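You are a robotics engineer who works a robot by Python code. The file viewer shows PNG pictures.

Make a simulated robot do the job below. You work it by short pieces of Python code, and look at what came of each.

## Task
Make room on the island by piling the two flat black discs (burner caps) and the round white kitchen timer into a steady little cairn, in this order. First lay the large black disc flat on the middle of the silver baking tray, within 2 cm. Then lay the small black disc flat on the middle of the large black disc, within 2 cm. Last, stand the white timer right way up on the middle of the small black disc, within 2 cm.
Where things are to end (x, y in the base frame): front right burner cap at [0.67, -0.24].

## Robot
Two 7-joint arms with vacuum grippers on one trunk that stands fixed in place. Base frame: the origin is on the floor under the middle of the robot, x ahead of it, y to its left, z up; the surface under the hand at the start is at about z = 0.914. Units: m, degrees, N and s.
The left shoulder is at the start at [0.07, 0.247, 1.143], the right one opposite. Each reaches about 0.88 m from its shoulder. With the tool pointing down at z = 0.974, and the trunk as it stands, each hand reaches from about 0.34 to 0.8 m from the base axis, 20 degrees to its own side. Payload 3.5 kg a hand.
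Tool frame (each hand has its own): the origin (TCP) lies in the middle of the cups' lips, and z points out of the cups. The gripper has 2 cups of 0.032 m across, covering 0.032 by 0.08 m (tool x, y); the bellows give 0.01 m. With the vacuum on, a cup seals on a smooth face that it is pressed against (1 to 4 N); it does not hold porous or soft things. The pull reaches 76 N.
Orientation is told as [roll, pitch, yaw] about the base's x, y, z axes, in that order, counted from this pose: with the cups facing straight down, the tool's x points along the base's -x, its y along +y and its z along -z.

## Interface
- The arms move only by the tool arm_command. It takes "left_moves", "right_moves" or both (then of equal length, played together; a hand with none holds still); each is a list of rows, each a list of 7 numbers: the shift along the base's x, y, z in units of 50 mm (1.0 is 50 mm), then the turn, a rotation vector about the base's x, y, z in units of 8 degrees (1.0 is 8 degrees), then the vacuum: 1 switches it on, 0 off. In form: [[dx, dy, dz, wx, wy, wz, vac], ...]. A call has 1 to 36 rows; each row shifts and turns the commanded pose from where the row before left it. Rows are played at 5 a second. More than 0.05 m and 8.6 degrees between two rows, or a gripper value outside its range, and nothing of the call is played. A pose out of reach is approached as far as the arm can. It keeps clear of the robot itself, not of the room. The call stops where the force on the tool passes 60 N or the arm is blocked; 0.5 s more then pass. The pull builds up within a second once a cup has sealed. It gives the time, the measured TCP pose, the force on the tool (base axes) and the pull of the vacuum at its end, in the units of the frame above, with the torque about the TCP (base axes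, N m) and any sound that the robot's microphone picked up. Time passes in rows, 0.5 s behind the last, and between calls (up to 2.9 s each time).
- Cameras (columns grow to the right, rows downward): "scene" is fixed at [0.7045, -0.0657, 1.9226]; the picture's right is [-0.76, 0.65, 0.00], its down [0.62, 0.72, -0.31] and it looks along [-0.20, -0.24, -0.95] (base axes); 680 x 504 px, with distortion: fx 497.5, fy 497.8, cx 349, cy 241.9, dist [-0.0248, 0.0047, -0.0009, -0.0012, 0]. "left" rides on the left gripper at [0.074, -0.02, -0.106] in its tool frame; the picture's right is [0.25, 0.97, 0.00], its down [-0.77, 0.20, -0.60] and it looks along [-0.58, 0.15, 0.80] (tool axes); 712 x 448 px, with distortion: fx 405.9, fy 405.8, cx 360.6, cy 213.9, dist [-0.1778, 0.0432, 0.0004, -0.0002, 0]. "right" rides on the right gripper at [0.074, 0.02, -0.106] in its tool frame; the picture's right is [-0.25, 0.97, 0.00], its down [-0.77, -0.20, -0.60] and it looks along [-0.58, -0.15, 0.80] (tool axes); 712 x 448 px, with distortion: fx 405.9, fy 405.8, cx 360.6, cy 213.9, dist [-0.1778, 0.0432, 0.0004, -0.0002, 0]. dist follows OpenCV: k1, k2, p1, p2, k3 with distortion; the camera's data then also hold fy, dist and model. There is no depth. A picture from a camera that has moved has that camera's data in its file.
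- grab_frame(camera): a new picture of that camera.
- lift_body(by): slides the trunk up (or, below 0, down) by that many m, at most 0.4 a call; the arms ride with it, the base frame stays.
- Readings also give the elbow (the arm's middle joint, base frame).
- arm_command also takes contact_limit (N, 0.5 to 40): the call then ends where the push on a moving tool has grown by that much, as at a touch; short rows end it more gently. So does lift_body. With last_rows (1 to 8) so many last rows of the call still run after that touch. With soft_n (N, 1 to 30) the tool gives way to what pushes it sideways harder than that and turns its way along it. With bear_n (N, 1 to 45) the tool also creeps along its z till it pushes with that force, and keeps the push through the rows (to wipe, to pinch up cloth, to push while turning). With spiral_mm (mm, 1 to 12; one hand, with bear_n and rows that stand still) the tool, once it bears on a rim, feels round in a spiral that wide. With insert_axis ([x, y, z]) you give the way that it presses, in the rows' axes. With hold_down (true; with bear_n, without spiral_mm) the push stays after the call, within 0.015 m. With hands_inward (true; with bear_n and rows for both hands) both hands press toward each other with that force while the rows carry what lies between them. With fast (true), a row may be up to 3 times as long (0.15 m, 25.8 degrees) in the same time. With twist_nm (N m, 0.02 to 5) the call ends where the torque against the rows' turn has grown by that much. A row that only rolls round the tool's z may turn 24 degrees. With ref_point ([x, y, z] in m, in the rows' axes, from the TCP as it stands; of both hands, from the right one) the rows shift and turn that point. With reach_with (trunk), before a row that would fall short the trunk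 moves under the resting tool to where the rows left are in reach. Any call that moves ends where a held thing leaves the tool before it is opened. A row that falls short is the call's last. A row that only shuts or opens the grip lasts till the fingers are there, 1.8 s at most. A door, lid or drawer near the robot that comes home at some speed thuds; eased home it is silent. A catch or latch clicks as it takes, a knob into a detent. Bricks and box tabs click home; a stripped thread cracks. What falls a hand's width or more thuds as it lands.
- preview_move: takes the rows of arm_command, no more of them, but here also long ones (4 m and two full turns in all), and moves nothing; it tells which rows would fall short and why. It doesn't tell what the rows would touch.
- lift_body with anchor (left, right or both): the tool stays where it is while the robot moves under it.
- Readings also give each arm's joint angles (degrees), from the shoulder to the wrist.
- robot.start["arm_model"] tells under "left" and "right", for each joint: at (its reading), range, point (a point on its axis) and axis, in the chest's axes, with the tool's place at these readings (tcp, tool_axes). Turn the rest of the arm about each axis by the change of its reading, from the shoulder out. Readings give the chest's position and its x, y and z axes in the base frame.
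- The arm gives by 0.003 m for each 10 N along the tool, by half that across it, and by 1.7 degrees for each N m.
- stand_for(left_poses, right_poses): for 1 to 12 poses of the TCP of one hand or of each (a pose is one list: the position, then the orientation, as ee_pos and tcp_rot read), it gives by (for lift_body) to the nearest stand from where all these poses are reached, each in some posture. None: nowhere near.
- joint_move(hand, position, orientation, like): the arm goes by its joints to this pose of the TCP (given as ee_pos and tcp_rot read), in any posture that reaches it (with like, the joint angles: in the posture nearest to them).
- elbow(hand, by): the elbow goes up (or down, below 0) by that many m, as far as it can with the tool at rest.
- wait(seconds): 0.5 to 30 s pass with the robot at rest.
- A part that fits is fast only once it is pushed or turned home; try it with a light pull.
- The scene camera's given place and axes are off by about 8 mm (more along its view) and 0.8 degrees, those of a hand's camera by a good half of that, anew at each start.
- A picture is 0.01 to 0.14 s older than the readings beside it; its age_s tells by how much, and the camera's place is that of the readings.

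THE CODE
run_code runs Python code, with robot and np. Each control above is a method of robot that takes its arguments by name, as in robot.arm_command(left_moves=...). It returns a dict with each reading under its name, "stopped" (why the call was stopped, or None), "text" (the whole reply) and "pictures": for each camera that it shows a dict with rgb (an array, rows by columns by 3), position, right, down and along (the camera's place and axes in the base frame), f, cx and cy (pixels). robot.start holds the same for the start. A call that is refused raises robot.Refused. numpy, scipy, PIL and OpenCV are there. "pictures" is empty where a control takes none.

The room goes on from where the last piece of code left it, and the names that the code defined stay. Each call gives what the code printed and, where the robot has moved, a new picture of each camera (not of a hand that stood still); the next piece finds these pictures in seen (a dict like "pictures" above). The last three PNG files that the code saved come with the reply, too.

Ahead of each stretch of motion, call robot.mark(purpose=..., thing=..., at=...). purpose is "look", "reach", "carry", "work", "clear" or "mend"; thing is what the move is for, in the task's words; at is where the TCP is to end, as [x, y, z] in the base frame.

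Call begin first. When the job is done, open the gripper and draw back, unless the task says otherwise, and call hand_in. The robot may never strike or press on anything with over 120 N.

Request:
begin()

```text
The code runs in /workdir/runs/start0.
time_s: 0.0
left_ee_pos: [0.457, -0.0419, 1.2214]
left_tcp_rot: [0.0, -0.1, 0.0]
left_contact_force: [0.0, 0.3, -0.5]
left_torque: [0.0, -0.02, -0.03]
left_pull: 0.0
left_joint angles: [156.1, -8.9, 52.9, 79.8, 51.2, -72.2, 2.3]
left_elbow: [0.2295, 0.165, 1.4538]
right_ee_pos: [0.3596, -0.5228, 1.1647]
right_tcp_rot: [0.1, 0.1, 0.0]
right_contact_force: [0.4, -0.6, -0.4]
right_torque: [0.03, -0.02, 0.02]
right_pull: 0.1
right_joint angles: [160.5, -1.2, -62.0, 107.6, -36.0, -58.9, -28.5]
right_elbow: [0.2018, -0.2655, 1.473]
trunk travel left (down, up): [-0.639, 0.201]
chest position: [0.0003, 0.0008, 1.1436]
chest axes: [[1.0, -0.0002, -0.0001], [0.0002, 1.0, 0.0001], [0.0001, -0.0001, 1.0]]
at 0 s; pictures: scene, right, left
```

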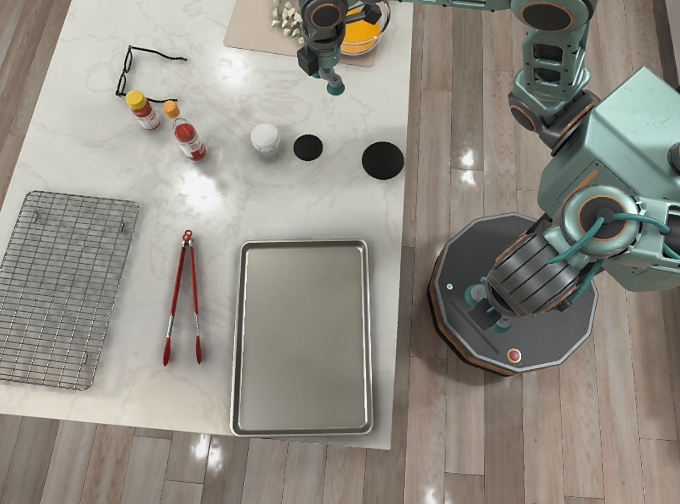

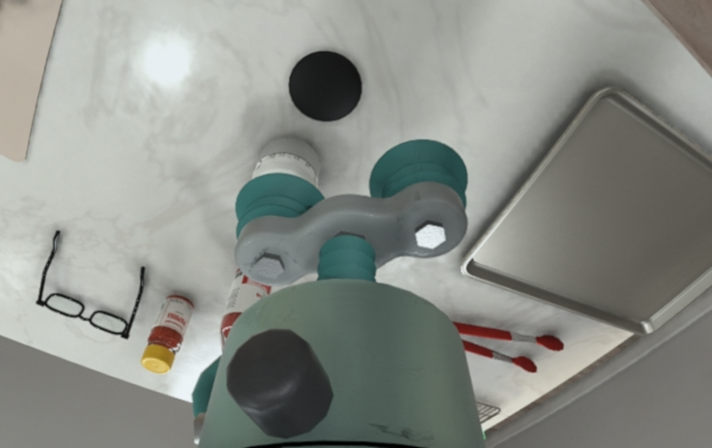

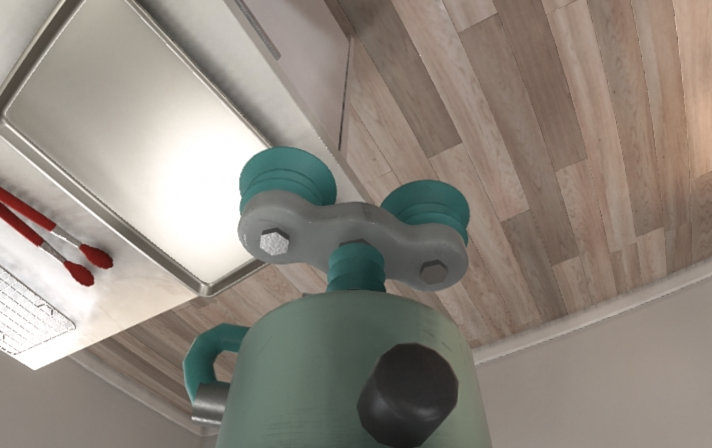

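```python
import cv2, json
from PIL import Image
S=robot.start
print(S.keys())
for k,v in S['pictures'].items():
    print(k,{a:(b if a!='rgb' else b.shape) for a,b in v.items()})
print(S['arm_model'])
im=S['pictures']['scene']['rgb']
Image.fromarray(im[80:230,220:430]).resize((1260,900),Image.BICUBIC).save('a.png')
Image.fromarray(im[220:460,200:420]).resize((880,960),Image.BICUBIC).save('b.png')
Image.fromarray(S['pictures']['right']['rgb']).resize((1424,896),Image.BICUBIC).save('c.png')
```

```text
dict_keys(['stopped', 'text', 'time_s', 'left_ee_pos', 'left_tcp_rot', 'left_contact_force', 'left_torque', 'left_pull', 'left_joint angles', 'left_elbow', 'right_ee_pos', 'right_tcp_rot', 'right_contact_force', 'right_torque', 'right_pull', 'right_joint angles', 'right_elbow', 'trunk travel left (down, up)', 'chest position', 'chest axes', 'pictures', 'arm_model'])
scene {'position': array([ 0.7045, -0.0657,  1.9226]), 'right': array([-0.7613,  0.6484,  0.    ]), 'down': array([ 0.616 ,  0.7233, -0.3121]), 'along': array([-0.2024, -0.2376, -0.95  ]), 'f': 497.5, 'cx': 349.0, 'cy': 241.9, 'fy': 497.8, 'dist': array([-0.0248,  0.0047, -0.0009, -0.0012,  0.    ]), 'model': 'radial', 'age_s': 0.107, 'rgb': (504, 680, 3)}
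right {'position': array([ 0.2858, -0.5038,  1.2705]), 'right': array([0.2545, 0.9671, 0.0012]), 'down': array([ 0.77  , -0.2034,  0.6048]), 'along': array([ 0.5851, -0.153 , -0.7964]), 'f': 405.9, 'cx': 360.6, 'cy': 213.9, 'fy': 405.8, 'dist': array([-0.1778,  0.0432,  0.0004, -0.0002,  0.    ]), 'model': 'radial', 'age_s': 0.093, 'rgb': (448, 712, 3)}
left {'position': array([ 0.3816, -0.0605,  1.3274]), 'right': array([-0.2522,  0.9677, -0.0015]), 'down': array([0.7702, 0.2017, 0.605 ]), 'along': array([ 0.5858,  0.1513, -0.7962]), 'f': 405.9, 'cx': 360.6, 'cy': 213.9, 'fy': 405.8, 'dist': array([-0.1778,  0.0432,  0.0004, -0.0002,  0.    ]), 'model': 'radial', 'age_s': 0.092, 'rgb': (448, 712, 3)}
{'left': {'at': [156.06, -8.89, 52.91, 79.78, 51.24, -72.19, 2.28], 'range': [[-66.0, 170.0], [-23.0, 147.0], [-147.0, 147.0], [2.0, 144.0], [-84.0, 84.0], [-115.0, 115.0], [-172.0, 172.0]], 'point': [[0.0699, 0.1744, 0.0001], [0.0699, 0.2469, 0.0], [0.1128, 0.2303, 0.0968], [0.2286, 0.1672, 0.3116], [0.3827, -0.0388, 0.2922], [0.4566, -0.0417, 0.2684], [0.4566, -0.0417, 0.2134]], 'axis': [[0.0, -1.0, 0.0001], [-0.914, 0.0001, 0.4057], [-0.4008, 0.1544, -0.9031], [0.7669, 0.5958, -0.2385], [0.3055, -0.0121, 0.9521], [-0.04, -0.9992, 0.0001], [-0.0001, 0.0001, 1.0]], 'slides': [False, False, False, False, False, False, False], 'tcp': [0.4566, -0.0418, 0.0784], 'tool_axes': [[-1.0, 0.0001, -0.0001], [0.0001, 1.0, -0.0001], [0.0001, -0.0001, -1.0]]}, 'right': {'at': [160.51, -1.2, -62.0, 107.58, -36.02, -58.91, -28.54], 'range': [[-66.0, 170.0], [-23.0, 147.0], [-147.0, 147.0], [2.0, 144.0], [-84.0, 84.0], [-115.0, 115.0], [-172.0, 172.0]], 'point': [[0.0699, -0.174, 0.0001], [0.0699, -0.2465, 0.0001], [0.1056, -0.2443, 0.1011], [0.203, -0.2664, 0.3325], [0.3008, -0.4912, 0.2523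], [0.3593, -0.5231, 0.2122], [0.3593, -0.5231, 0.1572]], 'axis': [[0.0, -1.0, 0.0001], [0.9427, 0.0, -0.3336], [0.3335, 0.0211, 0.9425], [0.8291, 0.4694, -0.3039], [-0.4535, 0.2465, -0.8565], [-0.4782, -0.8783, 0.0004], [0.0, -0.0005, -1.0]], 'slides': [False, False, False, False, False, False, False], 'tcp': [0.3592, -0.5231, 0.0222], 'tool_axes': [[-1.0, 0.0005, 0.0], [0.0005, 1.0, -0.0005], [0.0, -0.0005, -1.0]]}}
at 0 s; pictures: a.png, b.png, c.png
```

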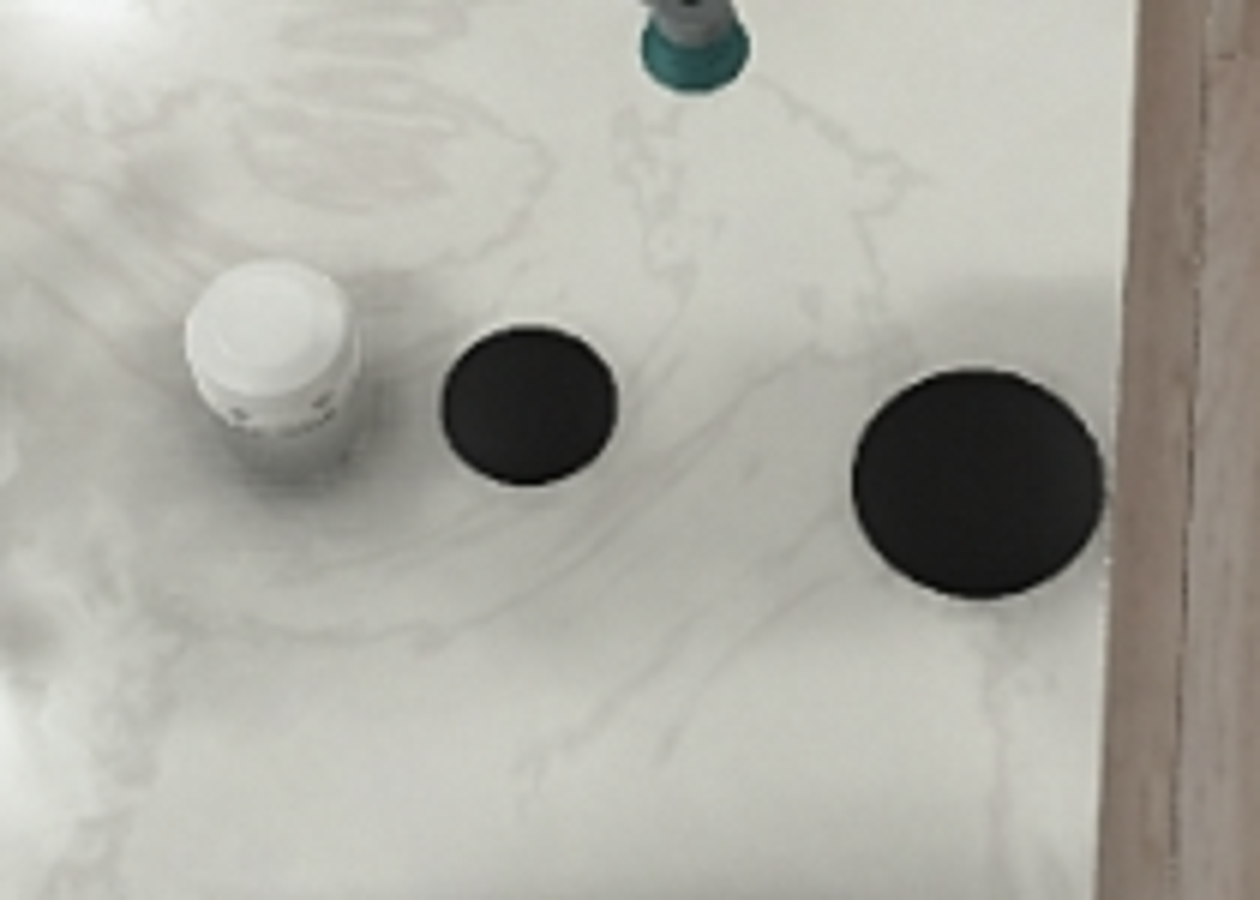

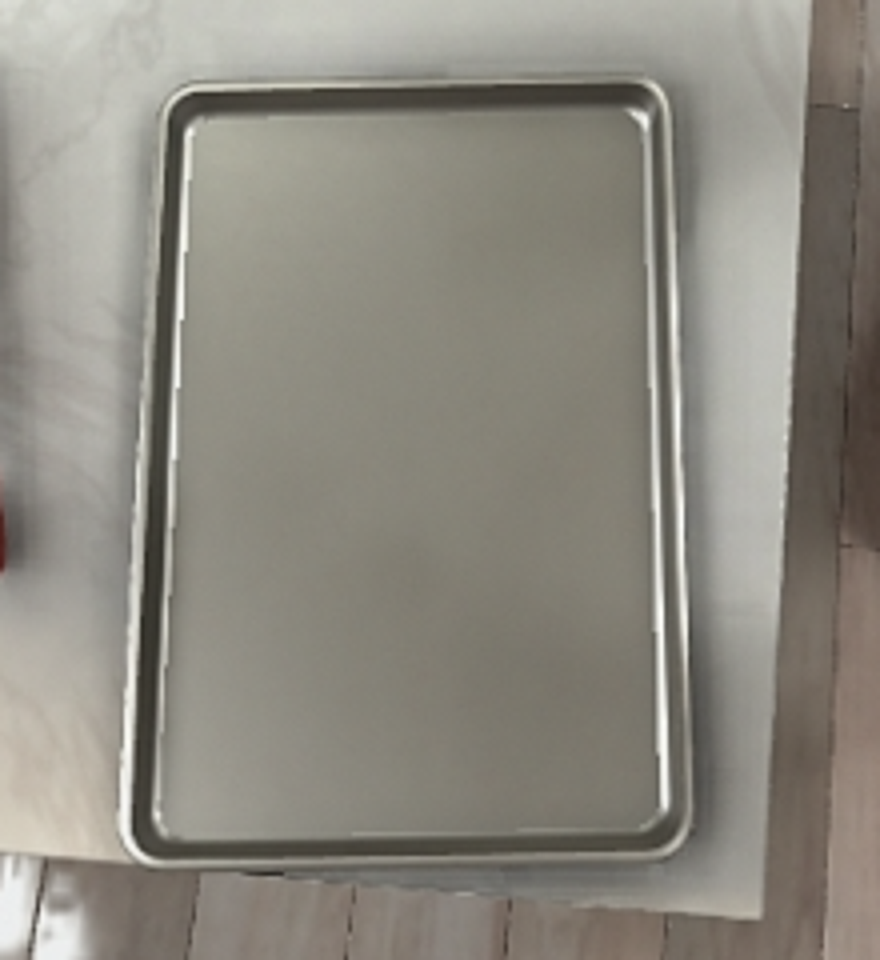

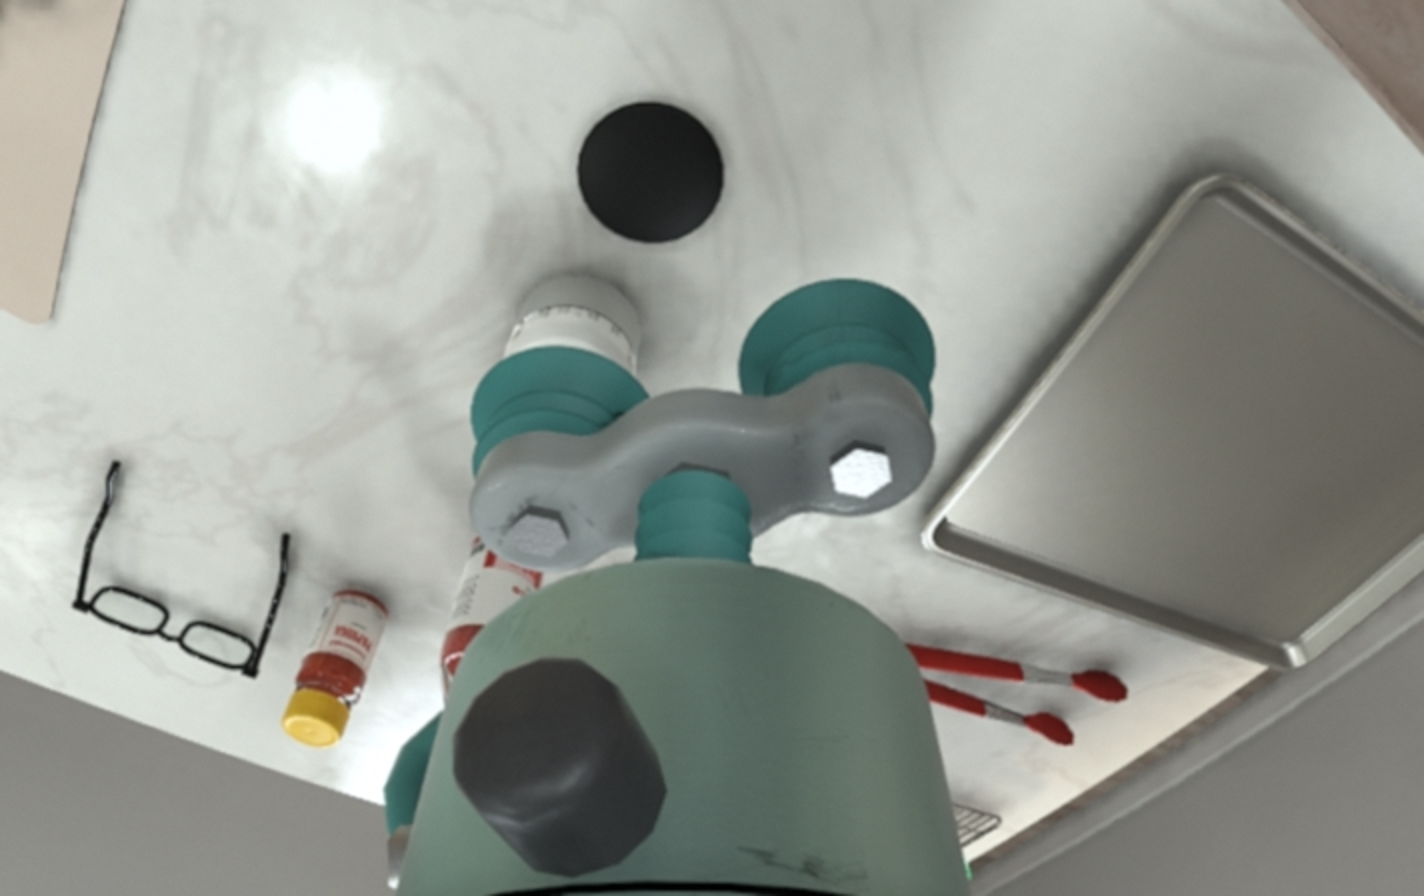

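```python
def Kd(p):
    return np.array([[p['f'],0,p['cx']],[0,p.get('fy',p['f']),p['cy']],[0,0,1.]]), np.array(p['dist'],float)
def Rm(p): return np.array([p['right'],p['down'],p['along']],float)
def rays(p,uv):
    K,d=Kd(p)
    uv=np.array(uv,float).reshape(-1,1,2)
    n=cv2.undistortPointsIter(uv,K,d,None,None,(cv2.TERM_CRITERIA_COUNT|cv2.TERM_CRITERIA_EPS,100,1e-9)).reshape(-1,2)
    return np.c_[n,np.ones(len(n))]@Rm(p)
def onz(p,uv,z):
    r=rays(p,uv); o=np.array(p['position'])
    return o+r*((z-o[2])/r[:,2])[:,None]
def proj(p,X):
    K,d=Kd(p)
    Xc=(np.array(X,float).reshape(-1,3)-p['position'])@Rm(p).T
    return cv2.projectPoints(Xc,np.zeros(3),np.zeros(3),K,d)[0].reshape(-1,2)
def tri(obs):
    A=np.zeros((3,3));b=np.zeros(3);L=[]
    for p,uv in obs:
        r=rays(p,uv)[0]; r/=np.linalg.norm(r); M=np.eye(3)-np.outer(r,r)
        A+=M;b+=M@p['position'];L.append((M,p['position']))
    X=np.linalg.solve(A,b)
    return X,[np.linalg.norm(M@(X-o)) for M,o in L]
def circ(P):
    A=np.c_[2*P[:,0],2*P[:,1],np.ones(len(P))]
    s=np.linalg.lstsq(A,(P[:,:2]**2).sum(1),rcond=None)[0]
    r=np.sqrt(s[2]+s[0]**2+s[1]**2)
    return s[:2],r,np.std(np.linalg.norm(P[:,:2]-s[:2],axis=1))
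def darkcont(p,uv,th=100,up=4):
    g=cv2.cvtColor(p['rgb'],cv2.COLOR_RGB2GRAY)
    g=cv2.resize(g,None,fx=up,fy=up,interpolation=cv2.INTER_CUBIC)
    m=(g<th).astype(np.uint8)
    n,l=cv2.connectedComponents(m)
    mm=(l==l[int(uv[1]*up),int(uv[0]*up)]).astype(np.uint8)
    c=max(cv2.findContours(mm,cv2.RETR_EXTERNAL,cv2.CHAIN_APPROX_NONE)[0],key=len).reshape(-1,2)
    return (c+0.5)/up-0.5
sc=S['pictures']['scene'];rc=S['pictures']['right'];lc=S['pictures']['left']
np.set_printoptions(precision=4,suppress=True)
for z in (0.914,0.92,0.926):
    print(z)
    print(' big',circ(onz(sc,darkcont(sc,(383,160),110),z)))
    print(' small',circ(onz(sc,darkcont(sc,(308,147),110),z)))
    print(' small R',circ(onz(rc,darkcont(rc,(325,86),100),z)))
print(tri([(sc,darkcont(sc,(308,147),110).mean(0)),(rc,darkcont(rc,(325,86),100).mean(0))]))
cor=np.array([[160,78],[672,72],[695,862],[115,872]])/4+[200,220]-0.5
for z in (0.914,0.94):
    P=onz(sc,cor,z);print(P,P.mean(0),np.linalg.norm(P-np.roll(P,1,0),axis=1))
for z in (0.95,0.97,0.98): print('timer',onz(sc,[[220+268/6-.5,80+328/6-.5]],z))
print(proj(sc,[[0.3596,-0.5228+.024,1.1647],[0.3596,-0.5228-.024,1.1647],[0.457,-0.0419+.024,1.2214],[0.457,-0.0419-.024,1.2214]]))
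```

```text
0.914
 big (array([ 0.3058, -0.4169]), np.float64(0.04799228040817931), np.float64(0.00034850485199590034))
 small (array([ 0.4141, -0.5517]), np.float64(0.03389634390472437), np.float64(0.00024421862672927626))
 small R (array([ 0.4001, -0.5668]), np.float64(0.033411943757172775), np.float64(0.0002564663219870503))
0.92
 big (array([ 0.3081, -0.4148]), np.float64(0.04770678201194023), np.float64(0.00034643165240044385))
 small (array([ 0.4159, -0.5489]), np.float64(0.03369469997904949), np.float64(0.000242765809199654))
 small R (array([ 0.3982, -0.5658]), np.float64(0.03284961090292666), np.float64(0.00025214991825094285))
0.926
 big (array([ 0.3105, -0.4127]), np.float64(0.0474212836156988), np.float64(0.00034435845280499224))
 small (array([ 0.4176, -0.546 ]), np.float64(0.03349305605339196), np.float64(0.0002413129916700356))
 small R (array([ 0.3963, -0.5647]), np.float64(0.032287278048672506), np.float64(0.00024783351451483713))
(array([ 0.4067, -0.5689,  0.884 ]), [np.float64(0.003040042796439635), np.float64(0.003040042796439952)])
[[ 0.6637 -0.4748  0.914 ]
 [ 0.453  -0.2998  0.914 ]
 [ 0.7048  0.006   0.914 ]
 [ 0.9174 -0.1689  0.914 ]] [ 0.6847 -0.2344  0.914 ] [0.3974 0.2738 0.3961 0.2753]
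[[ 0.6648 -0.4642  0.94  ]
 [ 0.4595 -0.2938  0.94  ]
 [ 0.7048  0.0042  0.94  ]
 [ 0.9119 -0.1662  0.94  ]] [ 0.6853 -0.23    0.94  ] [0.3872 0.2668 0.3859 0.2682]
timer [[ 0.4775 -0.6222  0.95  ]]
timer [[ 0.4822 -0.6107  0.97  ]]
timer [[ 0.4845 -0.605   0.98  ]]
[[338.7864  80.9108]
 [321.819   63.9347]
 [503.1961 312.8718]
 [479.3812 287.7764]]
at 0 s; pictures: none, as the robot has not moved
```

```python
def crop(p,x0,y0,x1,y1,s,name,pts=None,gamma=1.0):
    a=p['rgb'][y0:y1,x0:x1]
    a=(255*(a/255.)**gamma).astype(np.uint8)
    a=cv2.resize(a,None,fx=s,fy=s,interpolation=cv2.INTER_CUBIC)
    if pts is not None:
        for u,v in pts:
            cv2.circle(a,(int(round((u+.5-x0)*s)),int(round((v+.5-y0)*s))),1,(255,0,0),-1)
    Image.fromarray(a).save(name)
def ring(c,r,n=48):
    t=np.linspace(0,2*np.pi,n,endpoint=False)
    return np.array(c)+np.c_[r*np.cos(t),r*np.sin(t),0*t]
fr=[robot.grab_frame(camera='scene')['pictures']['scene'] for i in range(4)]
sc2=dict(fr[0]); sc2['rgb']=np.mean([f['rgb'] for f in fr],0).astype(np.uint8)
crop(sc2,290,30,370,110,12,'a.png',proj(sc,np.r_[ring([0.3596,-0.5228+.024,1.1647],.016),ring([0.3596,-0.5228-.024,1.1647],.016)]))
crop(sc2,450,270,530,350,12,'b.png',proj(sc,np.r_[ring([0.457,-0.0419+.024,1.2214],.016),ring([0.457,-0.0419-.024,1.2214],.016)]),gamma=0.7)
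crop(rc,220,120,490,300,5,'c.png',proj(rc,np.r_[ring([0.3596,-0.5228+.024,1.1647],.016),ring([0.3596,-0.5228-.024,1.1647],.016)]))
```

```text
at 0 s; pictures: a.png, b.png, c.png
```

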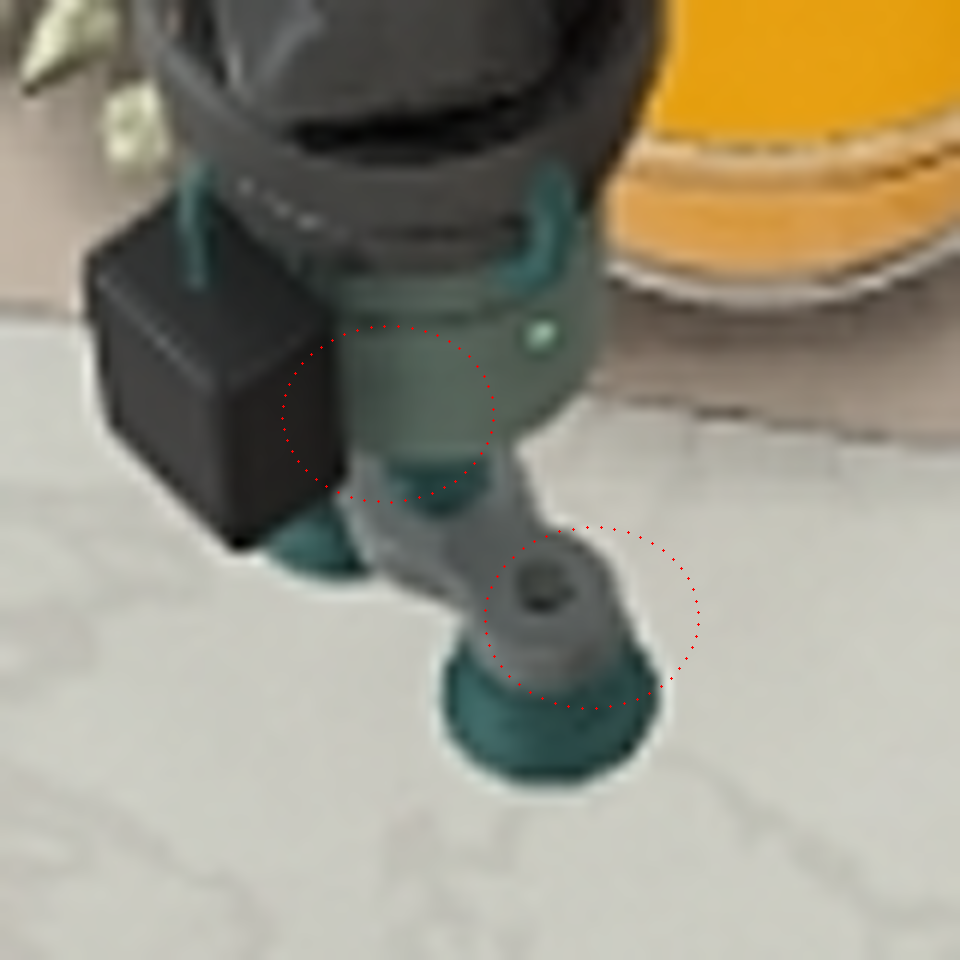

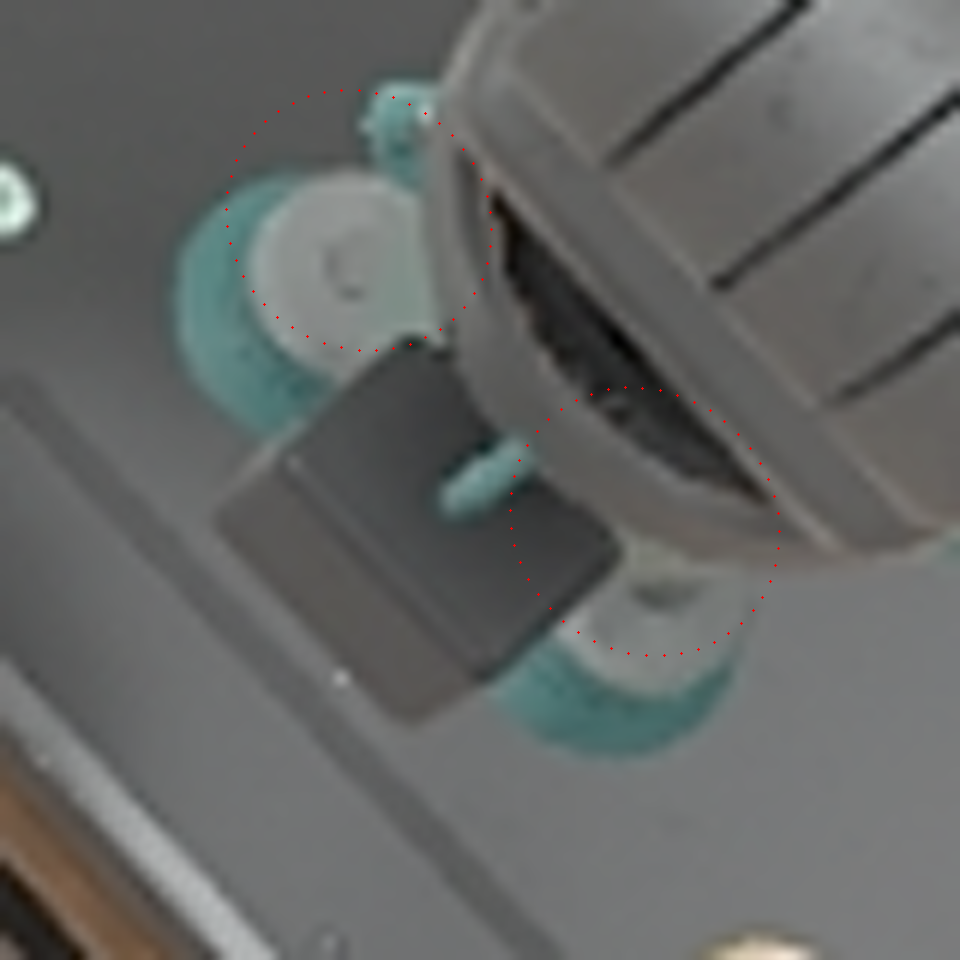

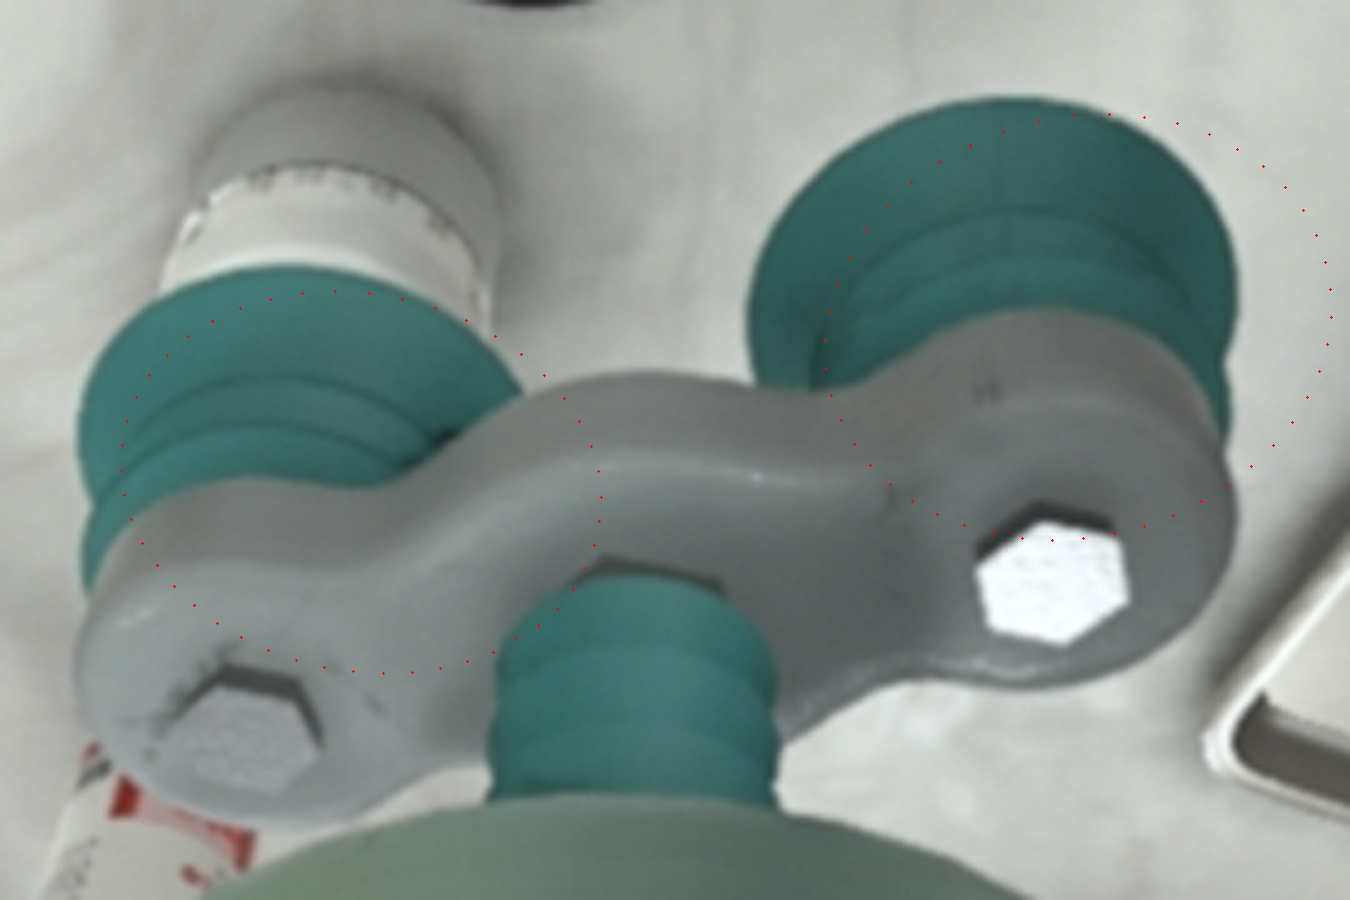

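```python
crop(rc,440,70,712,390,4,'a.png')
crop(lc,0,0,300,380,3,'b.png')
crop(lc,220,120,490,300,5,'c.png',proj(lc,np.r_[ring([0.457,-0.0419+.024,1.2214],.016),ring([0.457,-0.0419-.024,1.2214],.016)]))
```

```text
at 0 s; pictures: a.png, b.png, c.png
```

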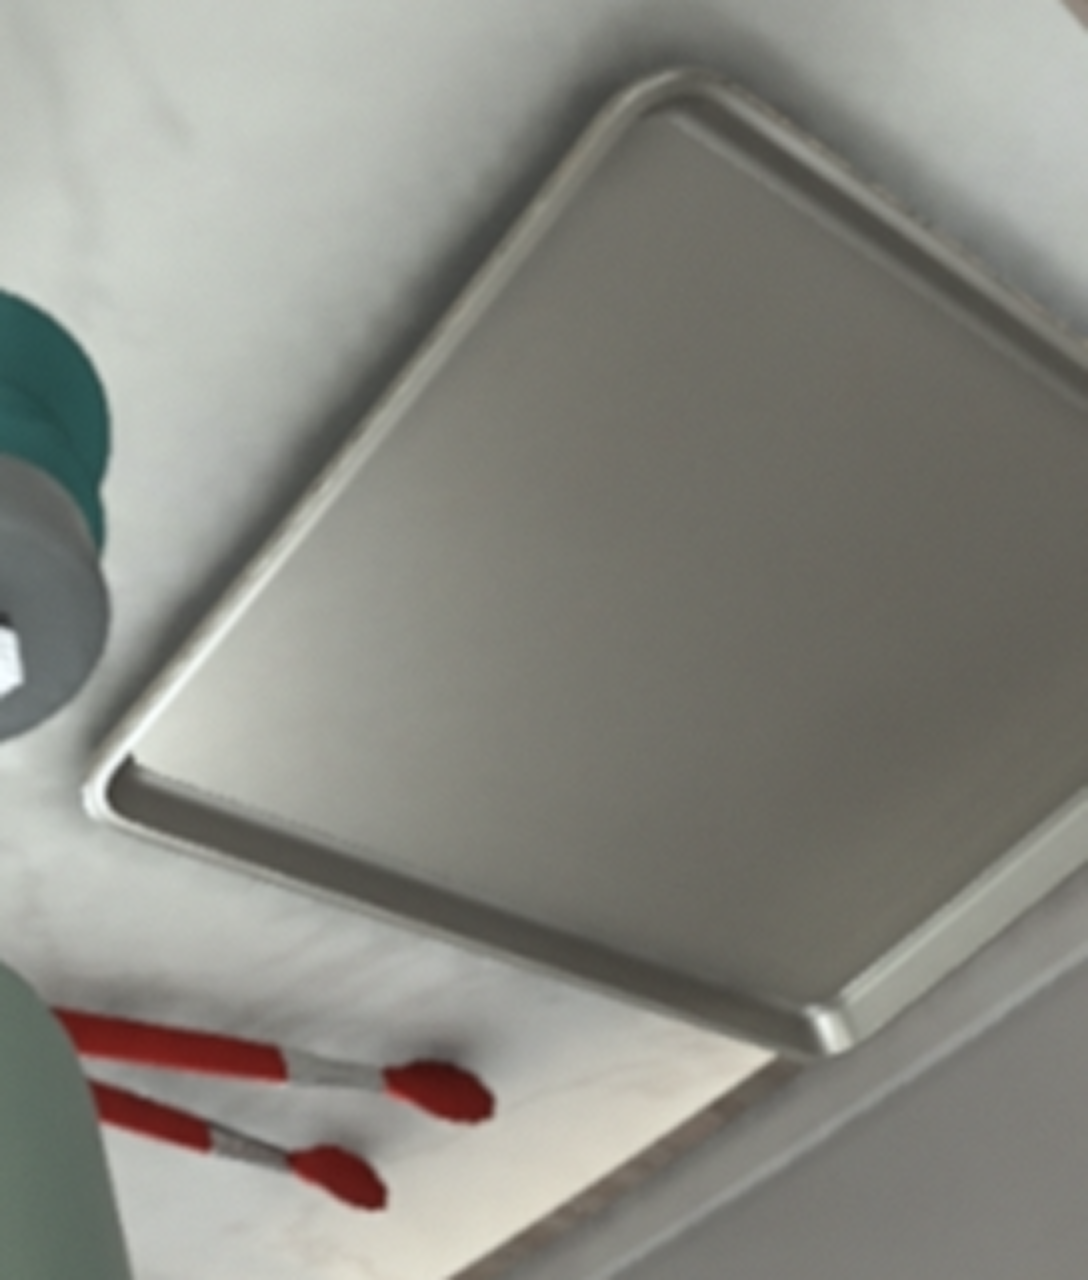

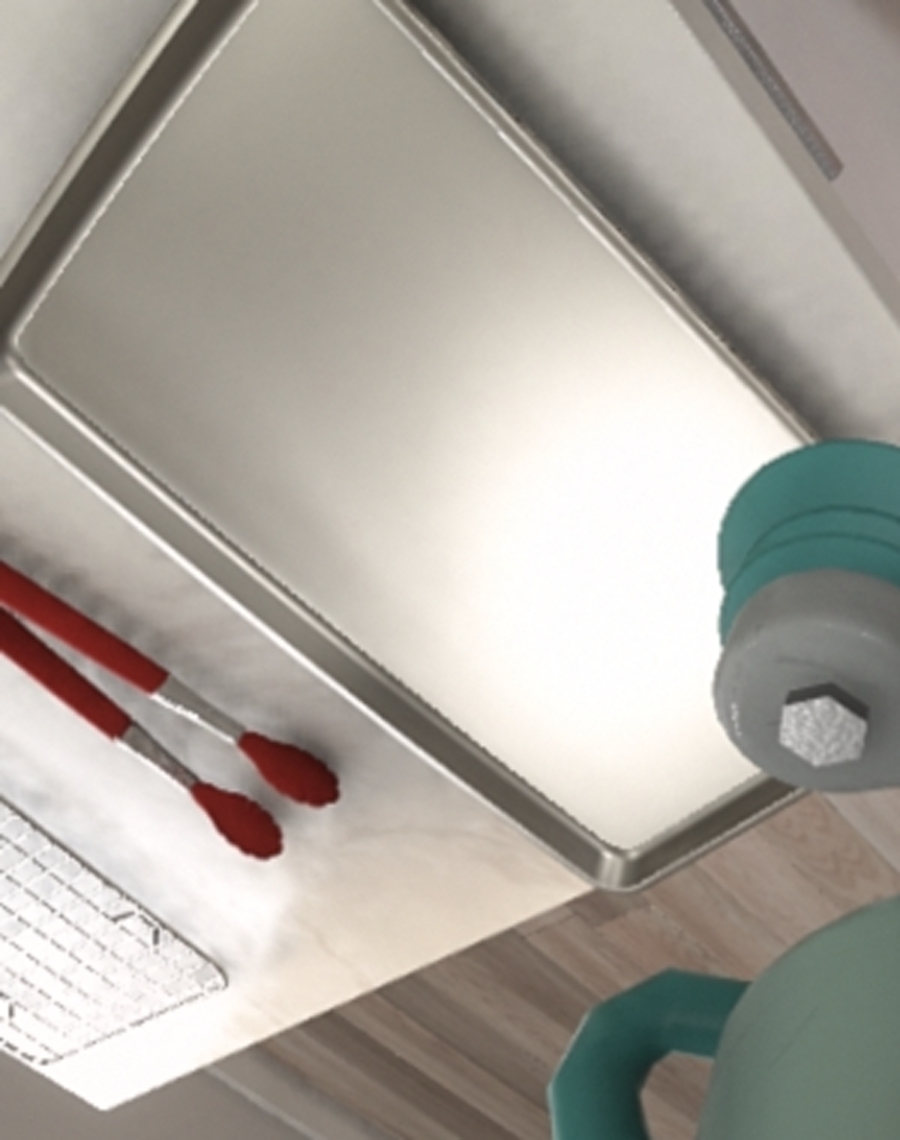

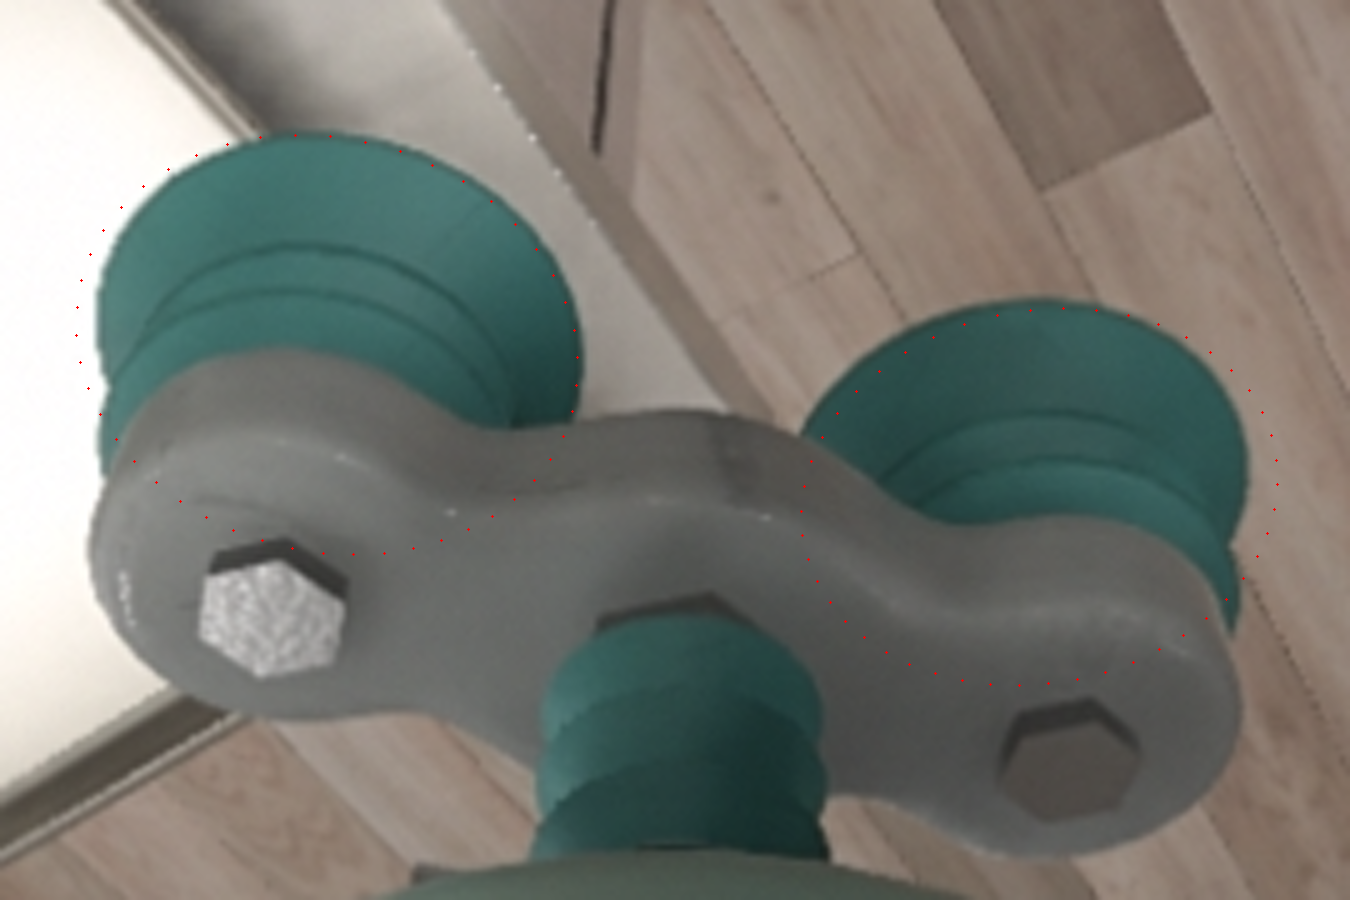

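```python
crop(sc2,100,30,230,170,8,'a.png')
crop(sc2,140,215,400,460,4,'b.png')
crop(rc,0,200,220,400,5,'c.png')
```

```text
at 0 s; pictures: a.png, b.png, c.png
```

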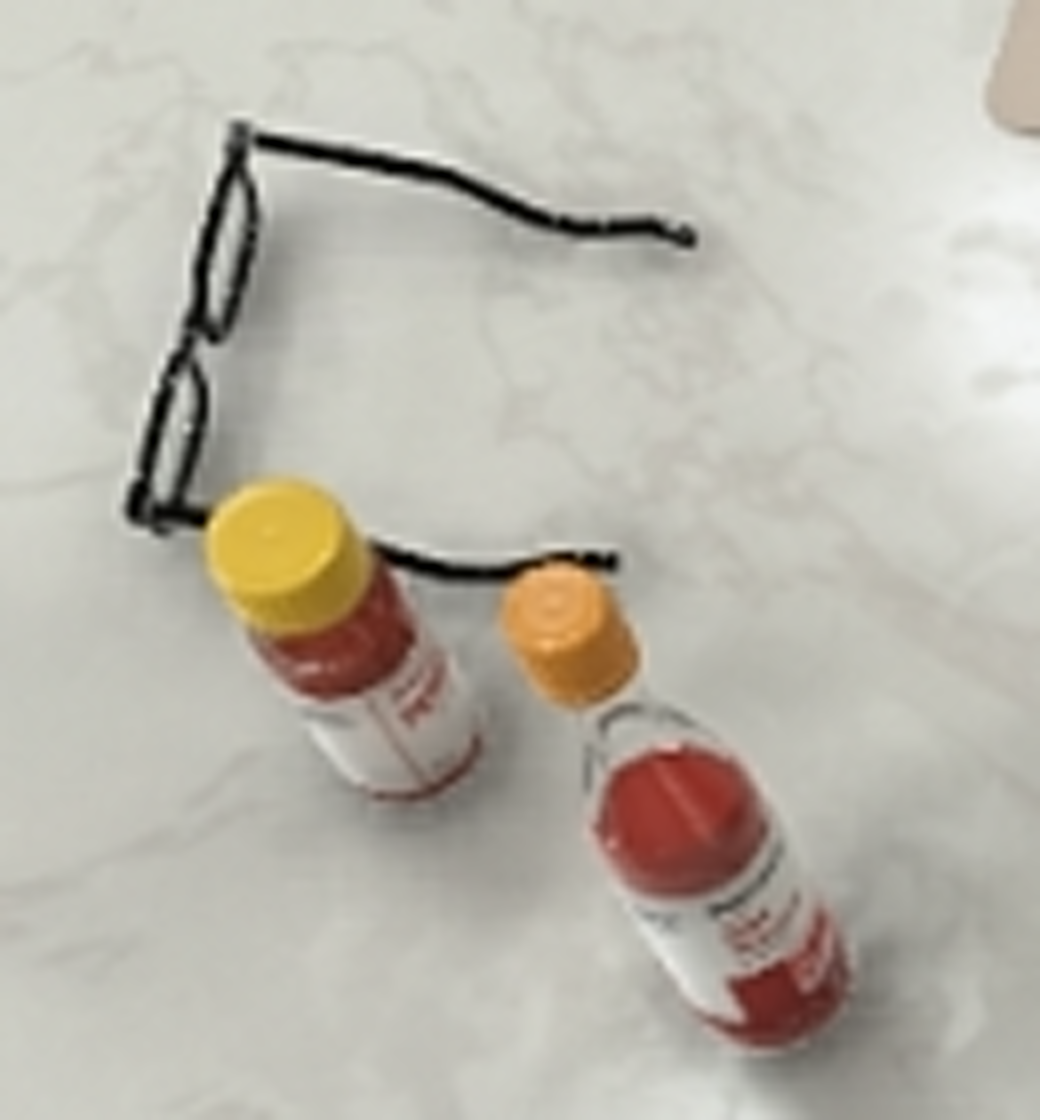

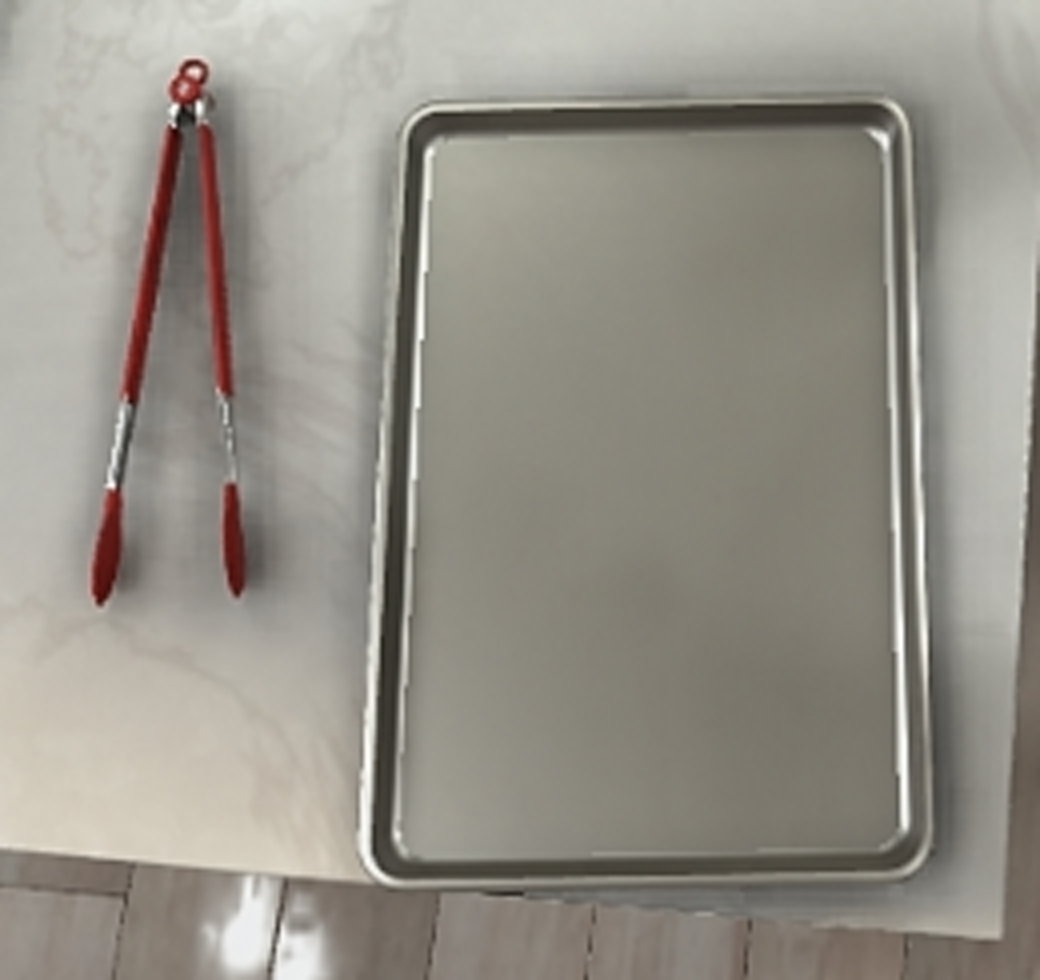

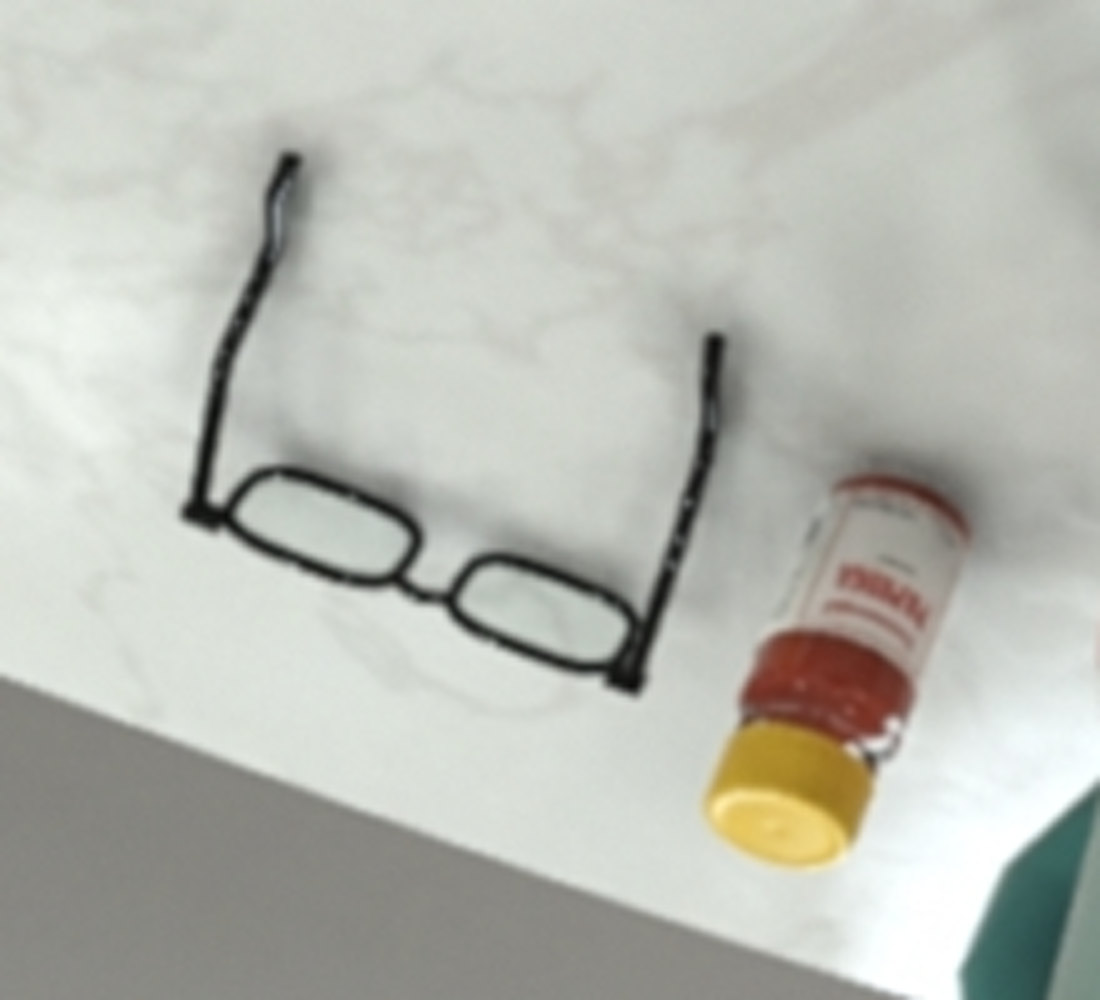

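```python
from scipy.optimize import least_squares
from scipy.spatial.transform import Rotation as Rot
def U(pts,x0,y0,s): return np.array(pts,float).reshape(-1,2)/s+[x0,y0]-0.5
def corr(p,d):
    q=dict(p); R=Rm(p)
    q['position']=np.array(p['position'])+d[:3]@R
    R2=Rot.from_rotvec(d[3:]).as_matrix()@R
    q['right'],q['down'],q['along']=R2
    return q
def toolR(rot): return Rot.from_euler('xyz',rot,degrees=True).as_matrix()
par={'scene':np.zeros(6),'right':np.zeros(6),'left':np.zeros(6),'cup':np.array([.024,.016,0.]),
     'small':np.array([.40,-.56,.92,.033]),'big':np.array([.295,-.425,.92,.0475]),
     'tray':np.array([.67,-.24,np.radians(50.5),.193,.133,.938])}
pri={'scene':(np.zeros(6),np.array([.005,.005,.01,.009,.009,.009])),
     'right':(np.zeros(6),np.array([.003,.003,.004,.005,.005,.005])),
     'left':(np.zeros(6),np.array([.003,.003,.004,.005,.005,.005])),
     'cup':(np.array([.024,.016,0]),np.array([.001,.0003,.0007])),
     'small':(par['small'].copy(),np.array([1,1,.002,1])),'big':(par['big'].copy(),np.array([1,1,.002,1]))}
obs=[]
def add_pt(name,views,zprior=None):
    par[name]=tri([(p,uv) for c,p,uv in views])[0]
    if zprior: pri[name]=(np.r_[par[name][:2],zprior[0]],np.array([1,1,zprior[1]]))
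    for c,p,uv in views:
        obs.append((name+c,lambda P,c=c,p=p,uv=uv:(proj(corr(p,P[c]),P[name])-uv).ravel()/0.8))
def circres(q,uv,c,r):
    X=onz(q,uv,c[2]); d=X-c; d/=np.linalg.norm(d,axis=1)[:,None]
    return (np.linalg.norm(X-c,axis=1)-r)*q['f']/np.linalg.norm(c-q['position'])
def add_cup(c,p,uv,pos,rot,sg,sig=0.7):
    obs.append(('cup'+c,lambda P:circres(corr(p,P[c]),uv,np.array(pos)+toolR(rot)@[0,sg*P['cup'][0],P['cup'][2]],P['cup'][1])/sig))
def add_disc(name,c,p,uv,n=12,sig=0.7):
    uv=uv[np.linspace(0,len(uv),n,endpoint=False).astype(int)]
    obs.append((name+c,lambda P:circres(corr(p,P[c]),uv,P[name][:3],P[name][3])/sig))
def add_tray(c,p,uv):
    def f(P):
        t=P['tray'];q=corr(p,P[c]);X=onz(q,uv,t[5]);d=X[:,:2]-t[:2]
        a=np.abs(d@[np.cos(t[2]),np.sin(t[2])])-t[3];b=np.abs(d@[-np.sin(t[2]),np.cos(t[2])])-t[4]
        return np.maximum(a,b)*q['f']/np.linalg.norm(X-q['position'],axis=1)/1.2
    obs.append(('tray'+c,f))
def solve(verbose=True):
    keys=list(par);sz=[len(par[k]) for k in keys];ix=np.cumsum([0]+sz)
    un=lambda x:{k:x[ix[i]:ix[i+1]] for i,k in enumerate(keys)}
    def F(x):
        P=un(x);return np.concatenate([f(P) for n,f in obs]+[(P[k]-m)/s for k,(m,s) in pri.items()])
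    r=least_squares(F,np.concatenate([par[k] for k in keys]),x_scale=0.003,diff_step=None,loss='soft_l1',f_scale=2)
    par.update(un(r.x)); sd=un(np.sqrt(np.diag(np.linalg.pinv(r.jac.T@r.jac))))
    if verbose:
        for k in keys: print(k,par[k],'+-',sd[k])
        print([(n,round(float(np.sqrt(np.mean(f(par)**2))),1)) for n,f in obs])
RP,RR,LP,LR=S['right_ee_pos'],S['right_tcp_rot'],S['left_ee_pos'],S['left_tcp_rot']
add_cup('right',rc,U([[748,320],[778,220],[870,133],[1010,96],[1110,114],[1200,185],[1239,290]],220,120,5),RP,RR,1)
add_cup('right',rc,U([[78,430],[100,352],[170,290],[290,263],[400,285],[470,328],[515,382]],220,120,5),RP,RR,-1)
add_cup('left',lc,U([[96,320],[125,228],[200,160],[320,131],[430,162],[535,240],[583,350]],220,120,5),LP,LR,-1)
add_cup('left',lc,U([[812,420],[860,362],[940,315],[1040,298],[1130,315],[1210,372],[1249,470]],220,120,5),LP,LR,1)
add_cup('scene',sc,U([[444,695],[475,760],[550,787],[628,760],[659,700]],290,30,12),RP,RR,1,.5)
add_cup('scene',sc,U([[335,578],[275,558]],290,30,12),RP,RR,-1,.5)
add_cup('scene',sc,U([[280,175],[210,212],[175,295],[205,385],[265,432]],450,270,12),LP,LR,-1,.5)
add_cup('scene',sc,U([[500,700],[550,742],[615,758],[690,735],[736,675]],450,270,12),LP,LR,1,.5)
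add_disc('small','scene',sc,darkcont(sc2,(308,147),115));add_disc('big','scene',sc,darkcont(sc2,(383,160),108));add_disc('small','right',rc,darkcont(rc,(325,86),105))
add_pt('g1',[('scene',sc,U([688,237],100,30,8)),('right',rc,U([290,161],0,200,5))])
add_pt('g2',[('scene',sc,U([611,561],100,30,8)),('right',rc,U([714,341],0,200,5))])
add_pt('ycap',[('scene',sc,U([272,530],100,30,8)),('right',rc,U([779,828],0,200,5))])
add_pt('t1',[('scene',sc,U([224,394],140,215,4)),('right',rc,U([285,1066],440,70,4)),('left',lc,U([161,683],0,0,3))])
add_pt('t2',[('scene',sc,U([231,484],140,215,4)),('right',rc,U([386,1081],440,70,4)),('left',lc,U([241,740],0,0,3))])
add_pt('t3',[('scene',sc,U([128,402],140,215,4)),('right',rc,U([211,1139],440,70,4)),('left',lc,U([124,730],0,0,3))])
add_pt('t4',[('scene',sc,U([114,490],140,215,4)),('right',rc,U([291,1161],440,70,4)),('left',lc,U([195,787],0,0,3))])
add_tray('scene',sc,U([[460,99],[650,96],[850,93],[913,160],[924,480],[934,820],[880,880],[650,885],[420,890],[361,820],[377,480],[396,170]],140,215,4))
add_tray('right',rc,U([[570,145],[350,428],[130,712],[150,840],[450,945],[750,1050],[900,1010],[1060,882],[780,118],[1050,325]],440,70,4))
add_tray('left',lc,U([[160,20],[20,232],[40,440],[300,660],[560,870],[680,866],[780,812],[430,25],[620,230],[790,410]],0,0,3))
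solve()
```

```text
scene [ 0.0077 -0.0001  0.0057 -0.0138  0.0012  0.0021] +- [0.0032 0.0026 0.0018 0.0031 0.0039 0.0019]
right [ 0.0032  0.0029 -0.0068 -0.006  -0.0101  0.0028] +- [0.0004 0.0006 0.001  0.0033 0.0027 0.0023]
left [ 0.0003  0.0015 -0.007  -0.0049 -0.0015  0.0031] +- [0.0003 0.0006 0.0011 0.0032 0.0022 0.0024]
cup [ 0.0241  0.0163 -0.    ] +- [0.0002 0.0001 0.0007]
small [ 0.3994 -0.5601  0.9165  0.0339] +- [0.0009 0.0009 0.0017 0.0002]
big [ 0.2927 -0.4236  0.92    0.048 ] +- [0.0016 0.0013 0.002  0.0005]
tray [ 0.6705 -0.2398  0.8831  0.1951  0.135   0.9292] +- [0.0015 0.001  0.0042 0.0007 0.0006 0.0018]
g1 [ 0.4757 -0.94    0.9208] +- [0.0017 0.004  0.0036]
g2 [ 0.5583 -0.8584  0.9204] +- [0.0019 0.0031 0.0032]
ycap [ 0.6359 -0.8475  1.0173] +- [0.0018 0.0024 0.0024]
t1 [ 0.8098 -0.4044  0.9301] +- [0.0019 0.0014 0.0023]
t2 [ 0.8332 -0.3654  0.9311] +- [0.002  0.0014 0.0023]
t3 [ 0.8487 -0.4331  0.9305] +- [0.002  0.0015 0.0024]
t4 [ 0.8794 -0.4011  0.9292] +- [0.0021 0.0015 0.0024]
[('cupright', 0.4), ('cupright', 0.3), ('cupleft', 0.8), ('cupleft', 0.6), ('cupscene', 0.2), ('cupscene', 0.4), ('cupscene', 0.5), ('cupscene', 0.3), ('smallscene', 0.3), ('bigscene', 0.2), ('smallright', 0.4), ('g1scene', 0.0), ('g1right', 0.0), ('g2scene', 0.1), ('g2right', 0.0), ('ycapscene', 0.2), ('ycapright', 0.1), ('t1scene', 0.5), ('t1right', 0.4), ('t1left', 0.5), ('t2scene', 0.1), ('t2right', 0.4), ('t2left', 0.3), ('t3scene', 0.4), ('t3right', 0.3), ('t3left', 0.6), ('t4scene', 0.1), ('t4right', 0.2), ('t4left', 0.1), ('trayscene', 0.5), ('trayright', 0.7), ('trayleft', 0.9)]
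at 0 s; pictures: none, as the robot has not moved
```

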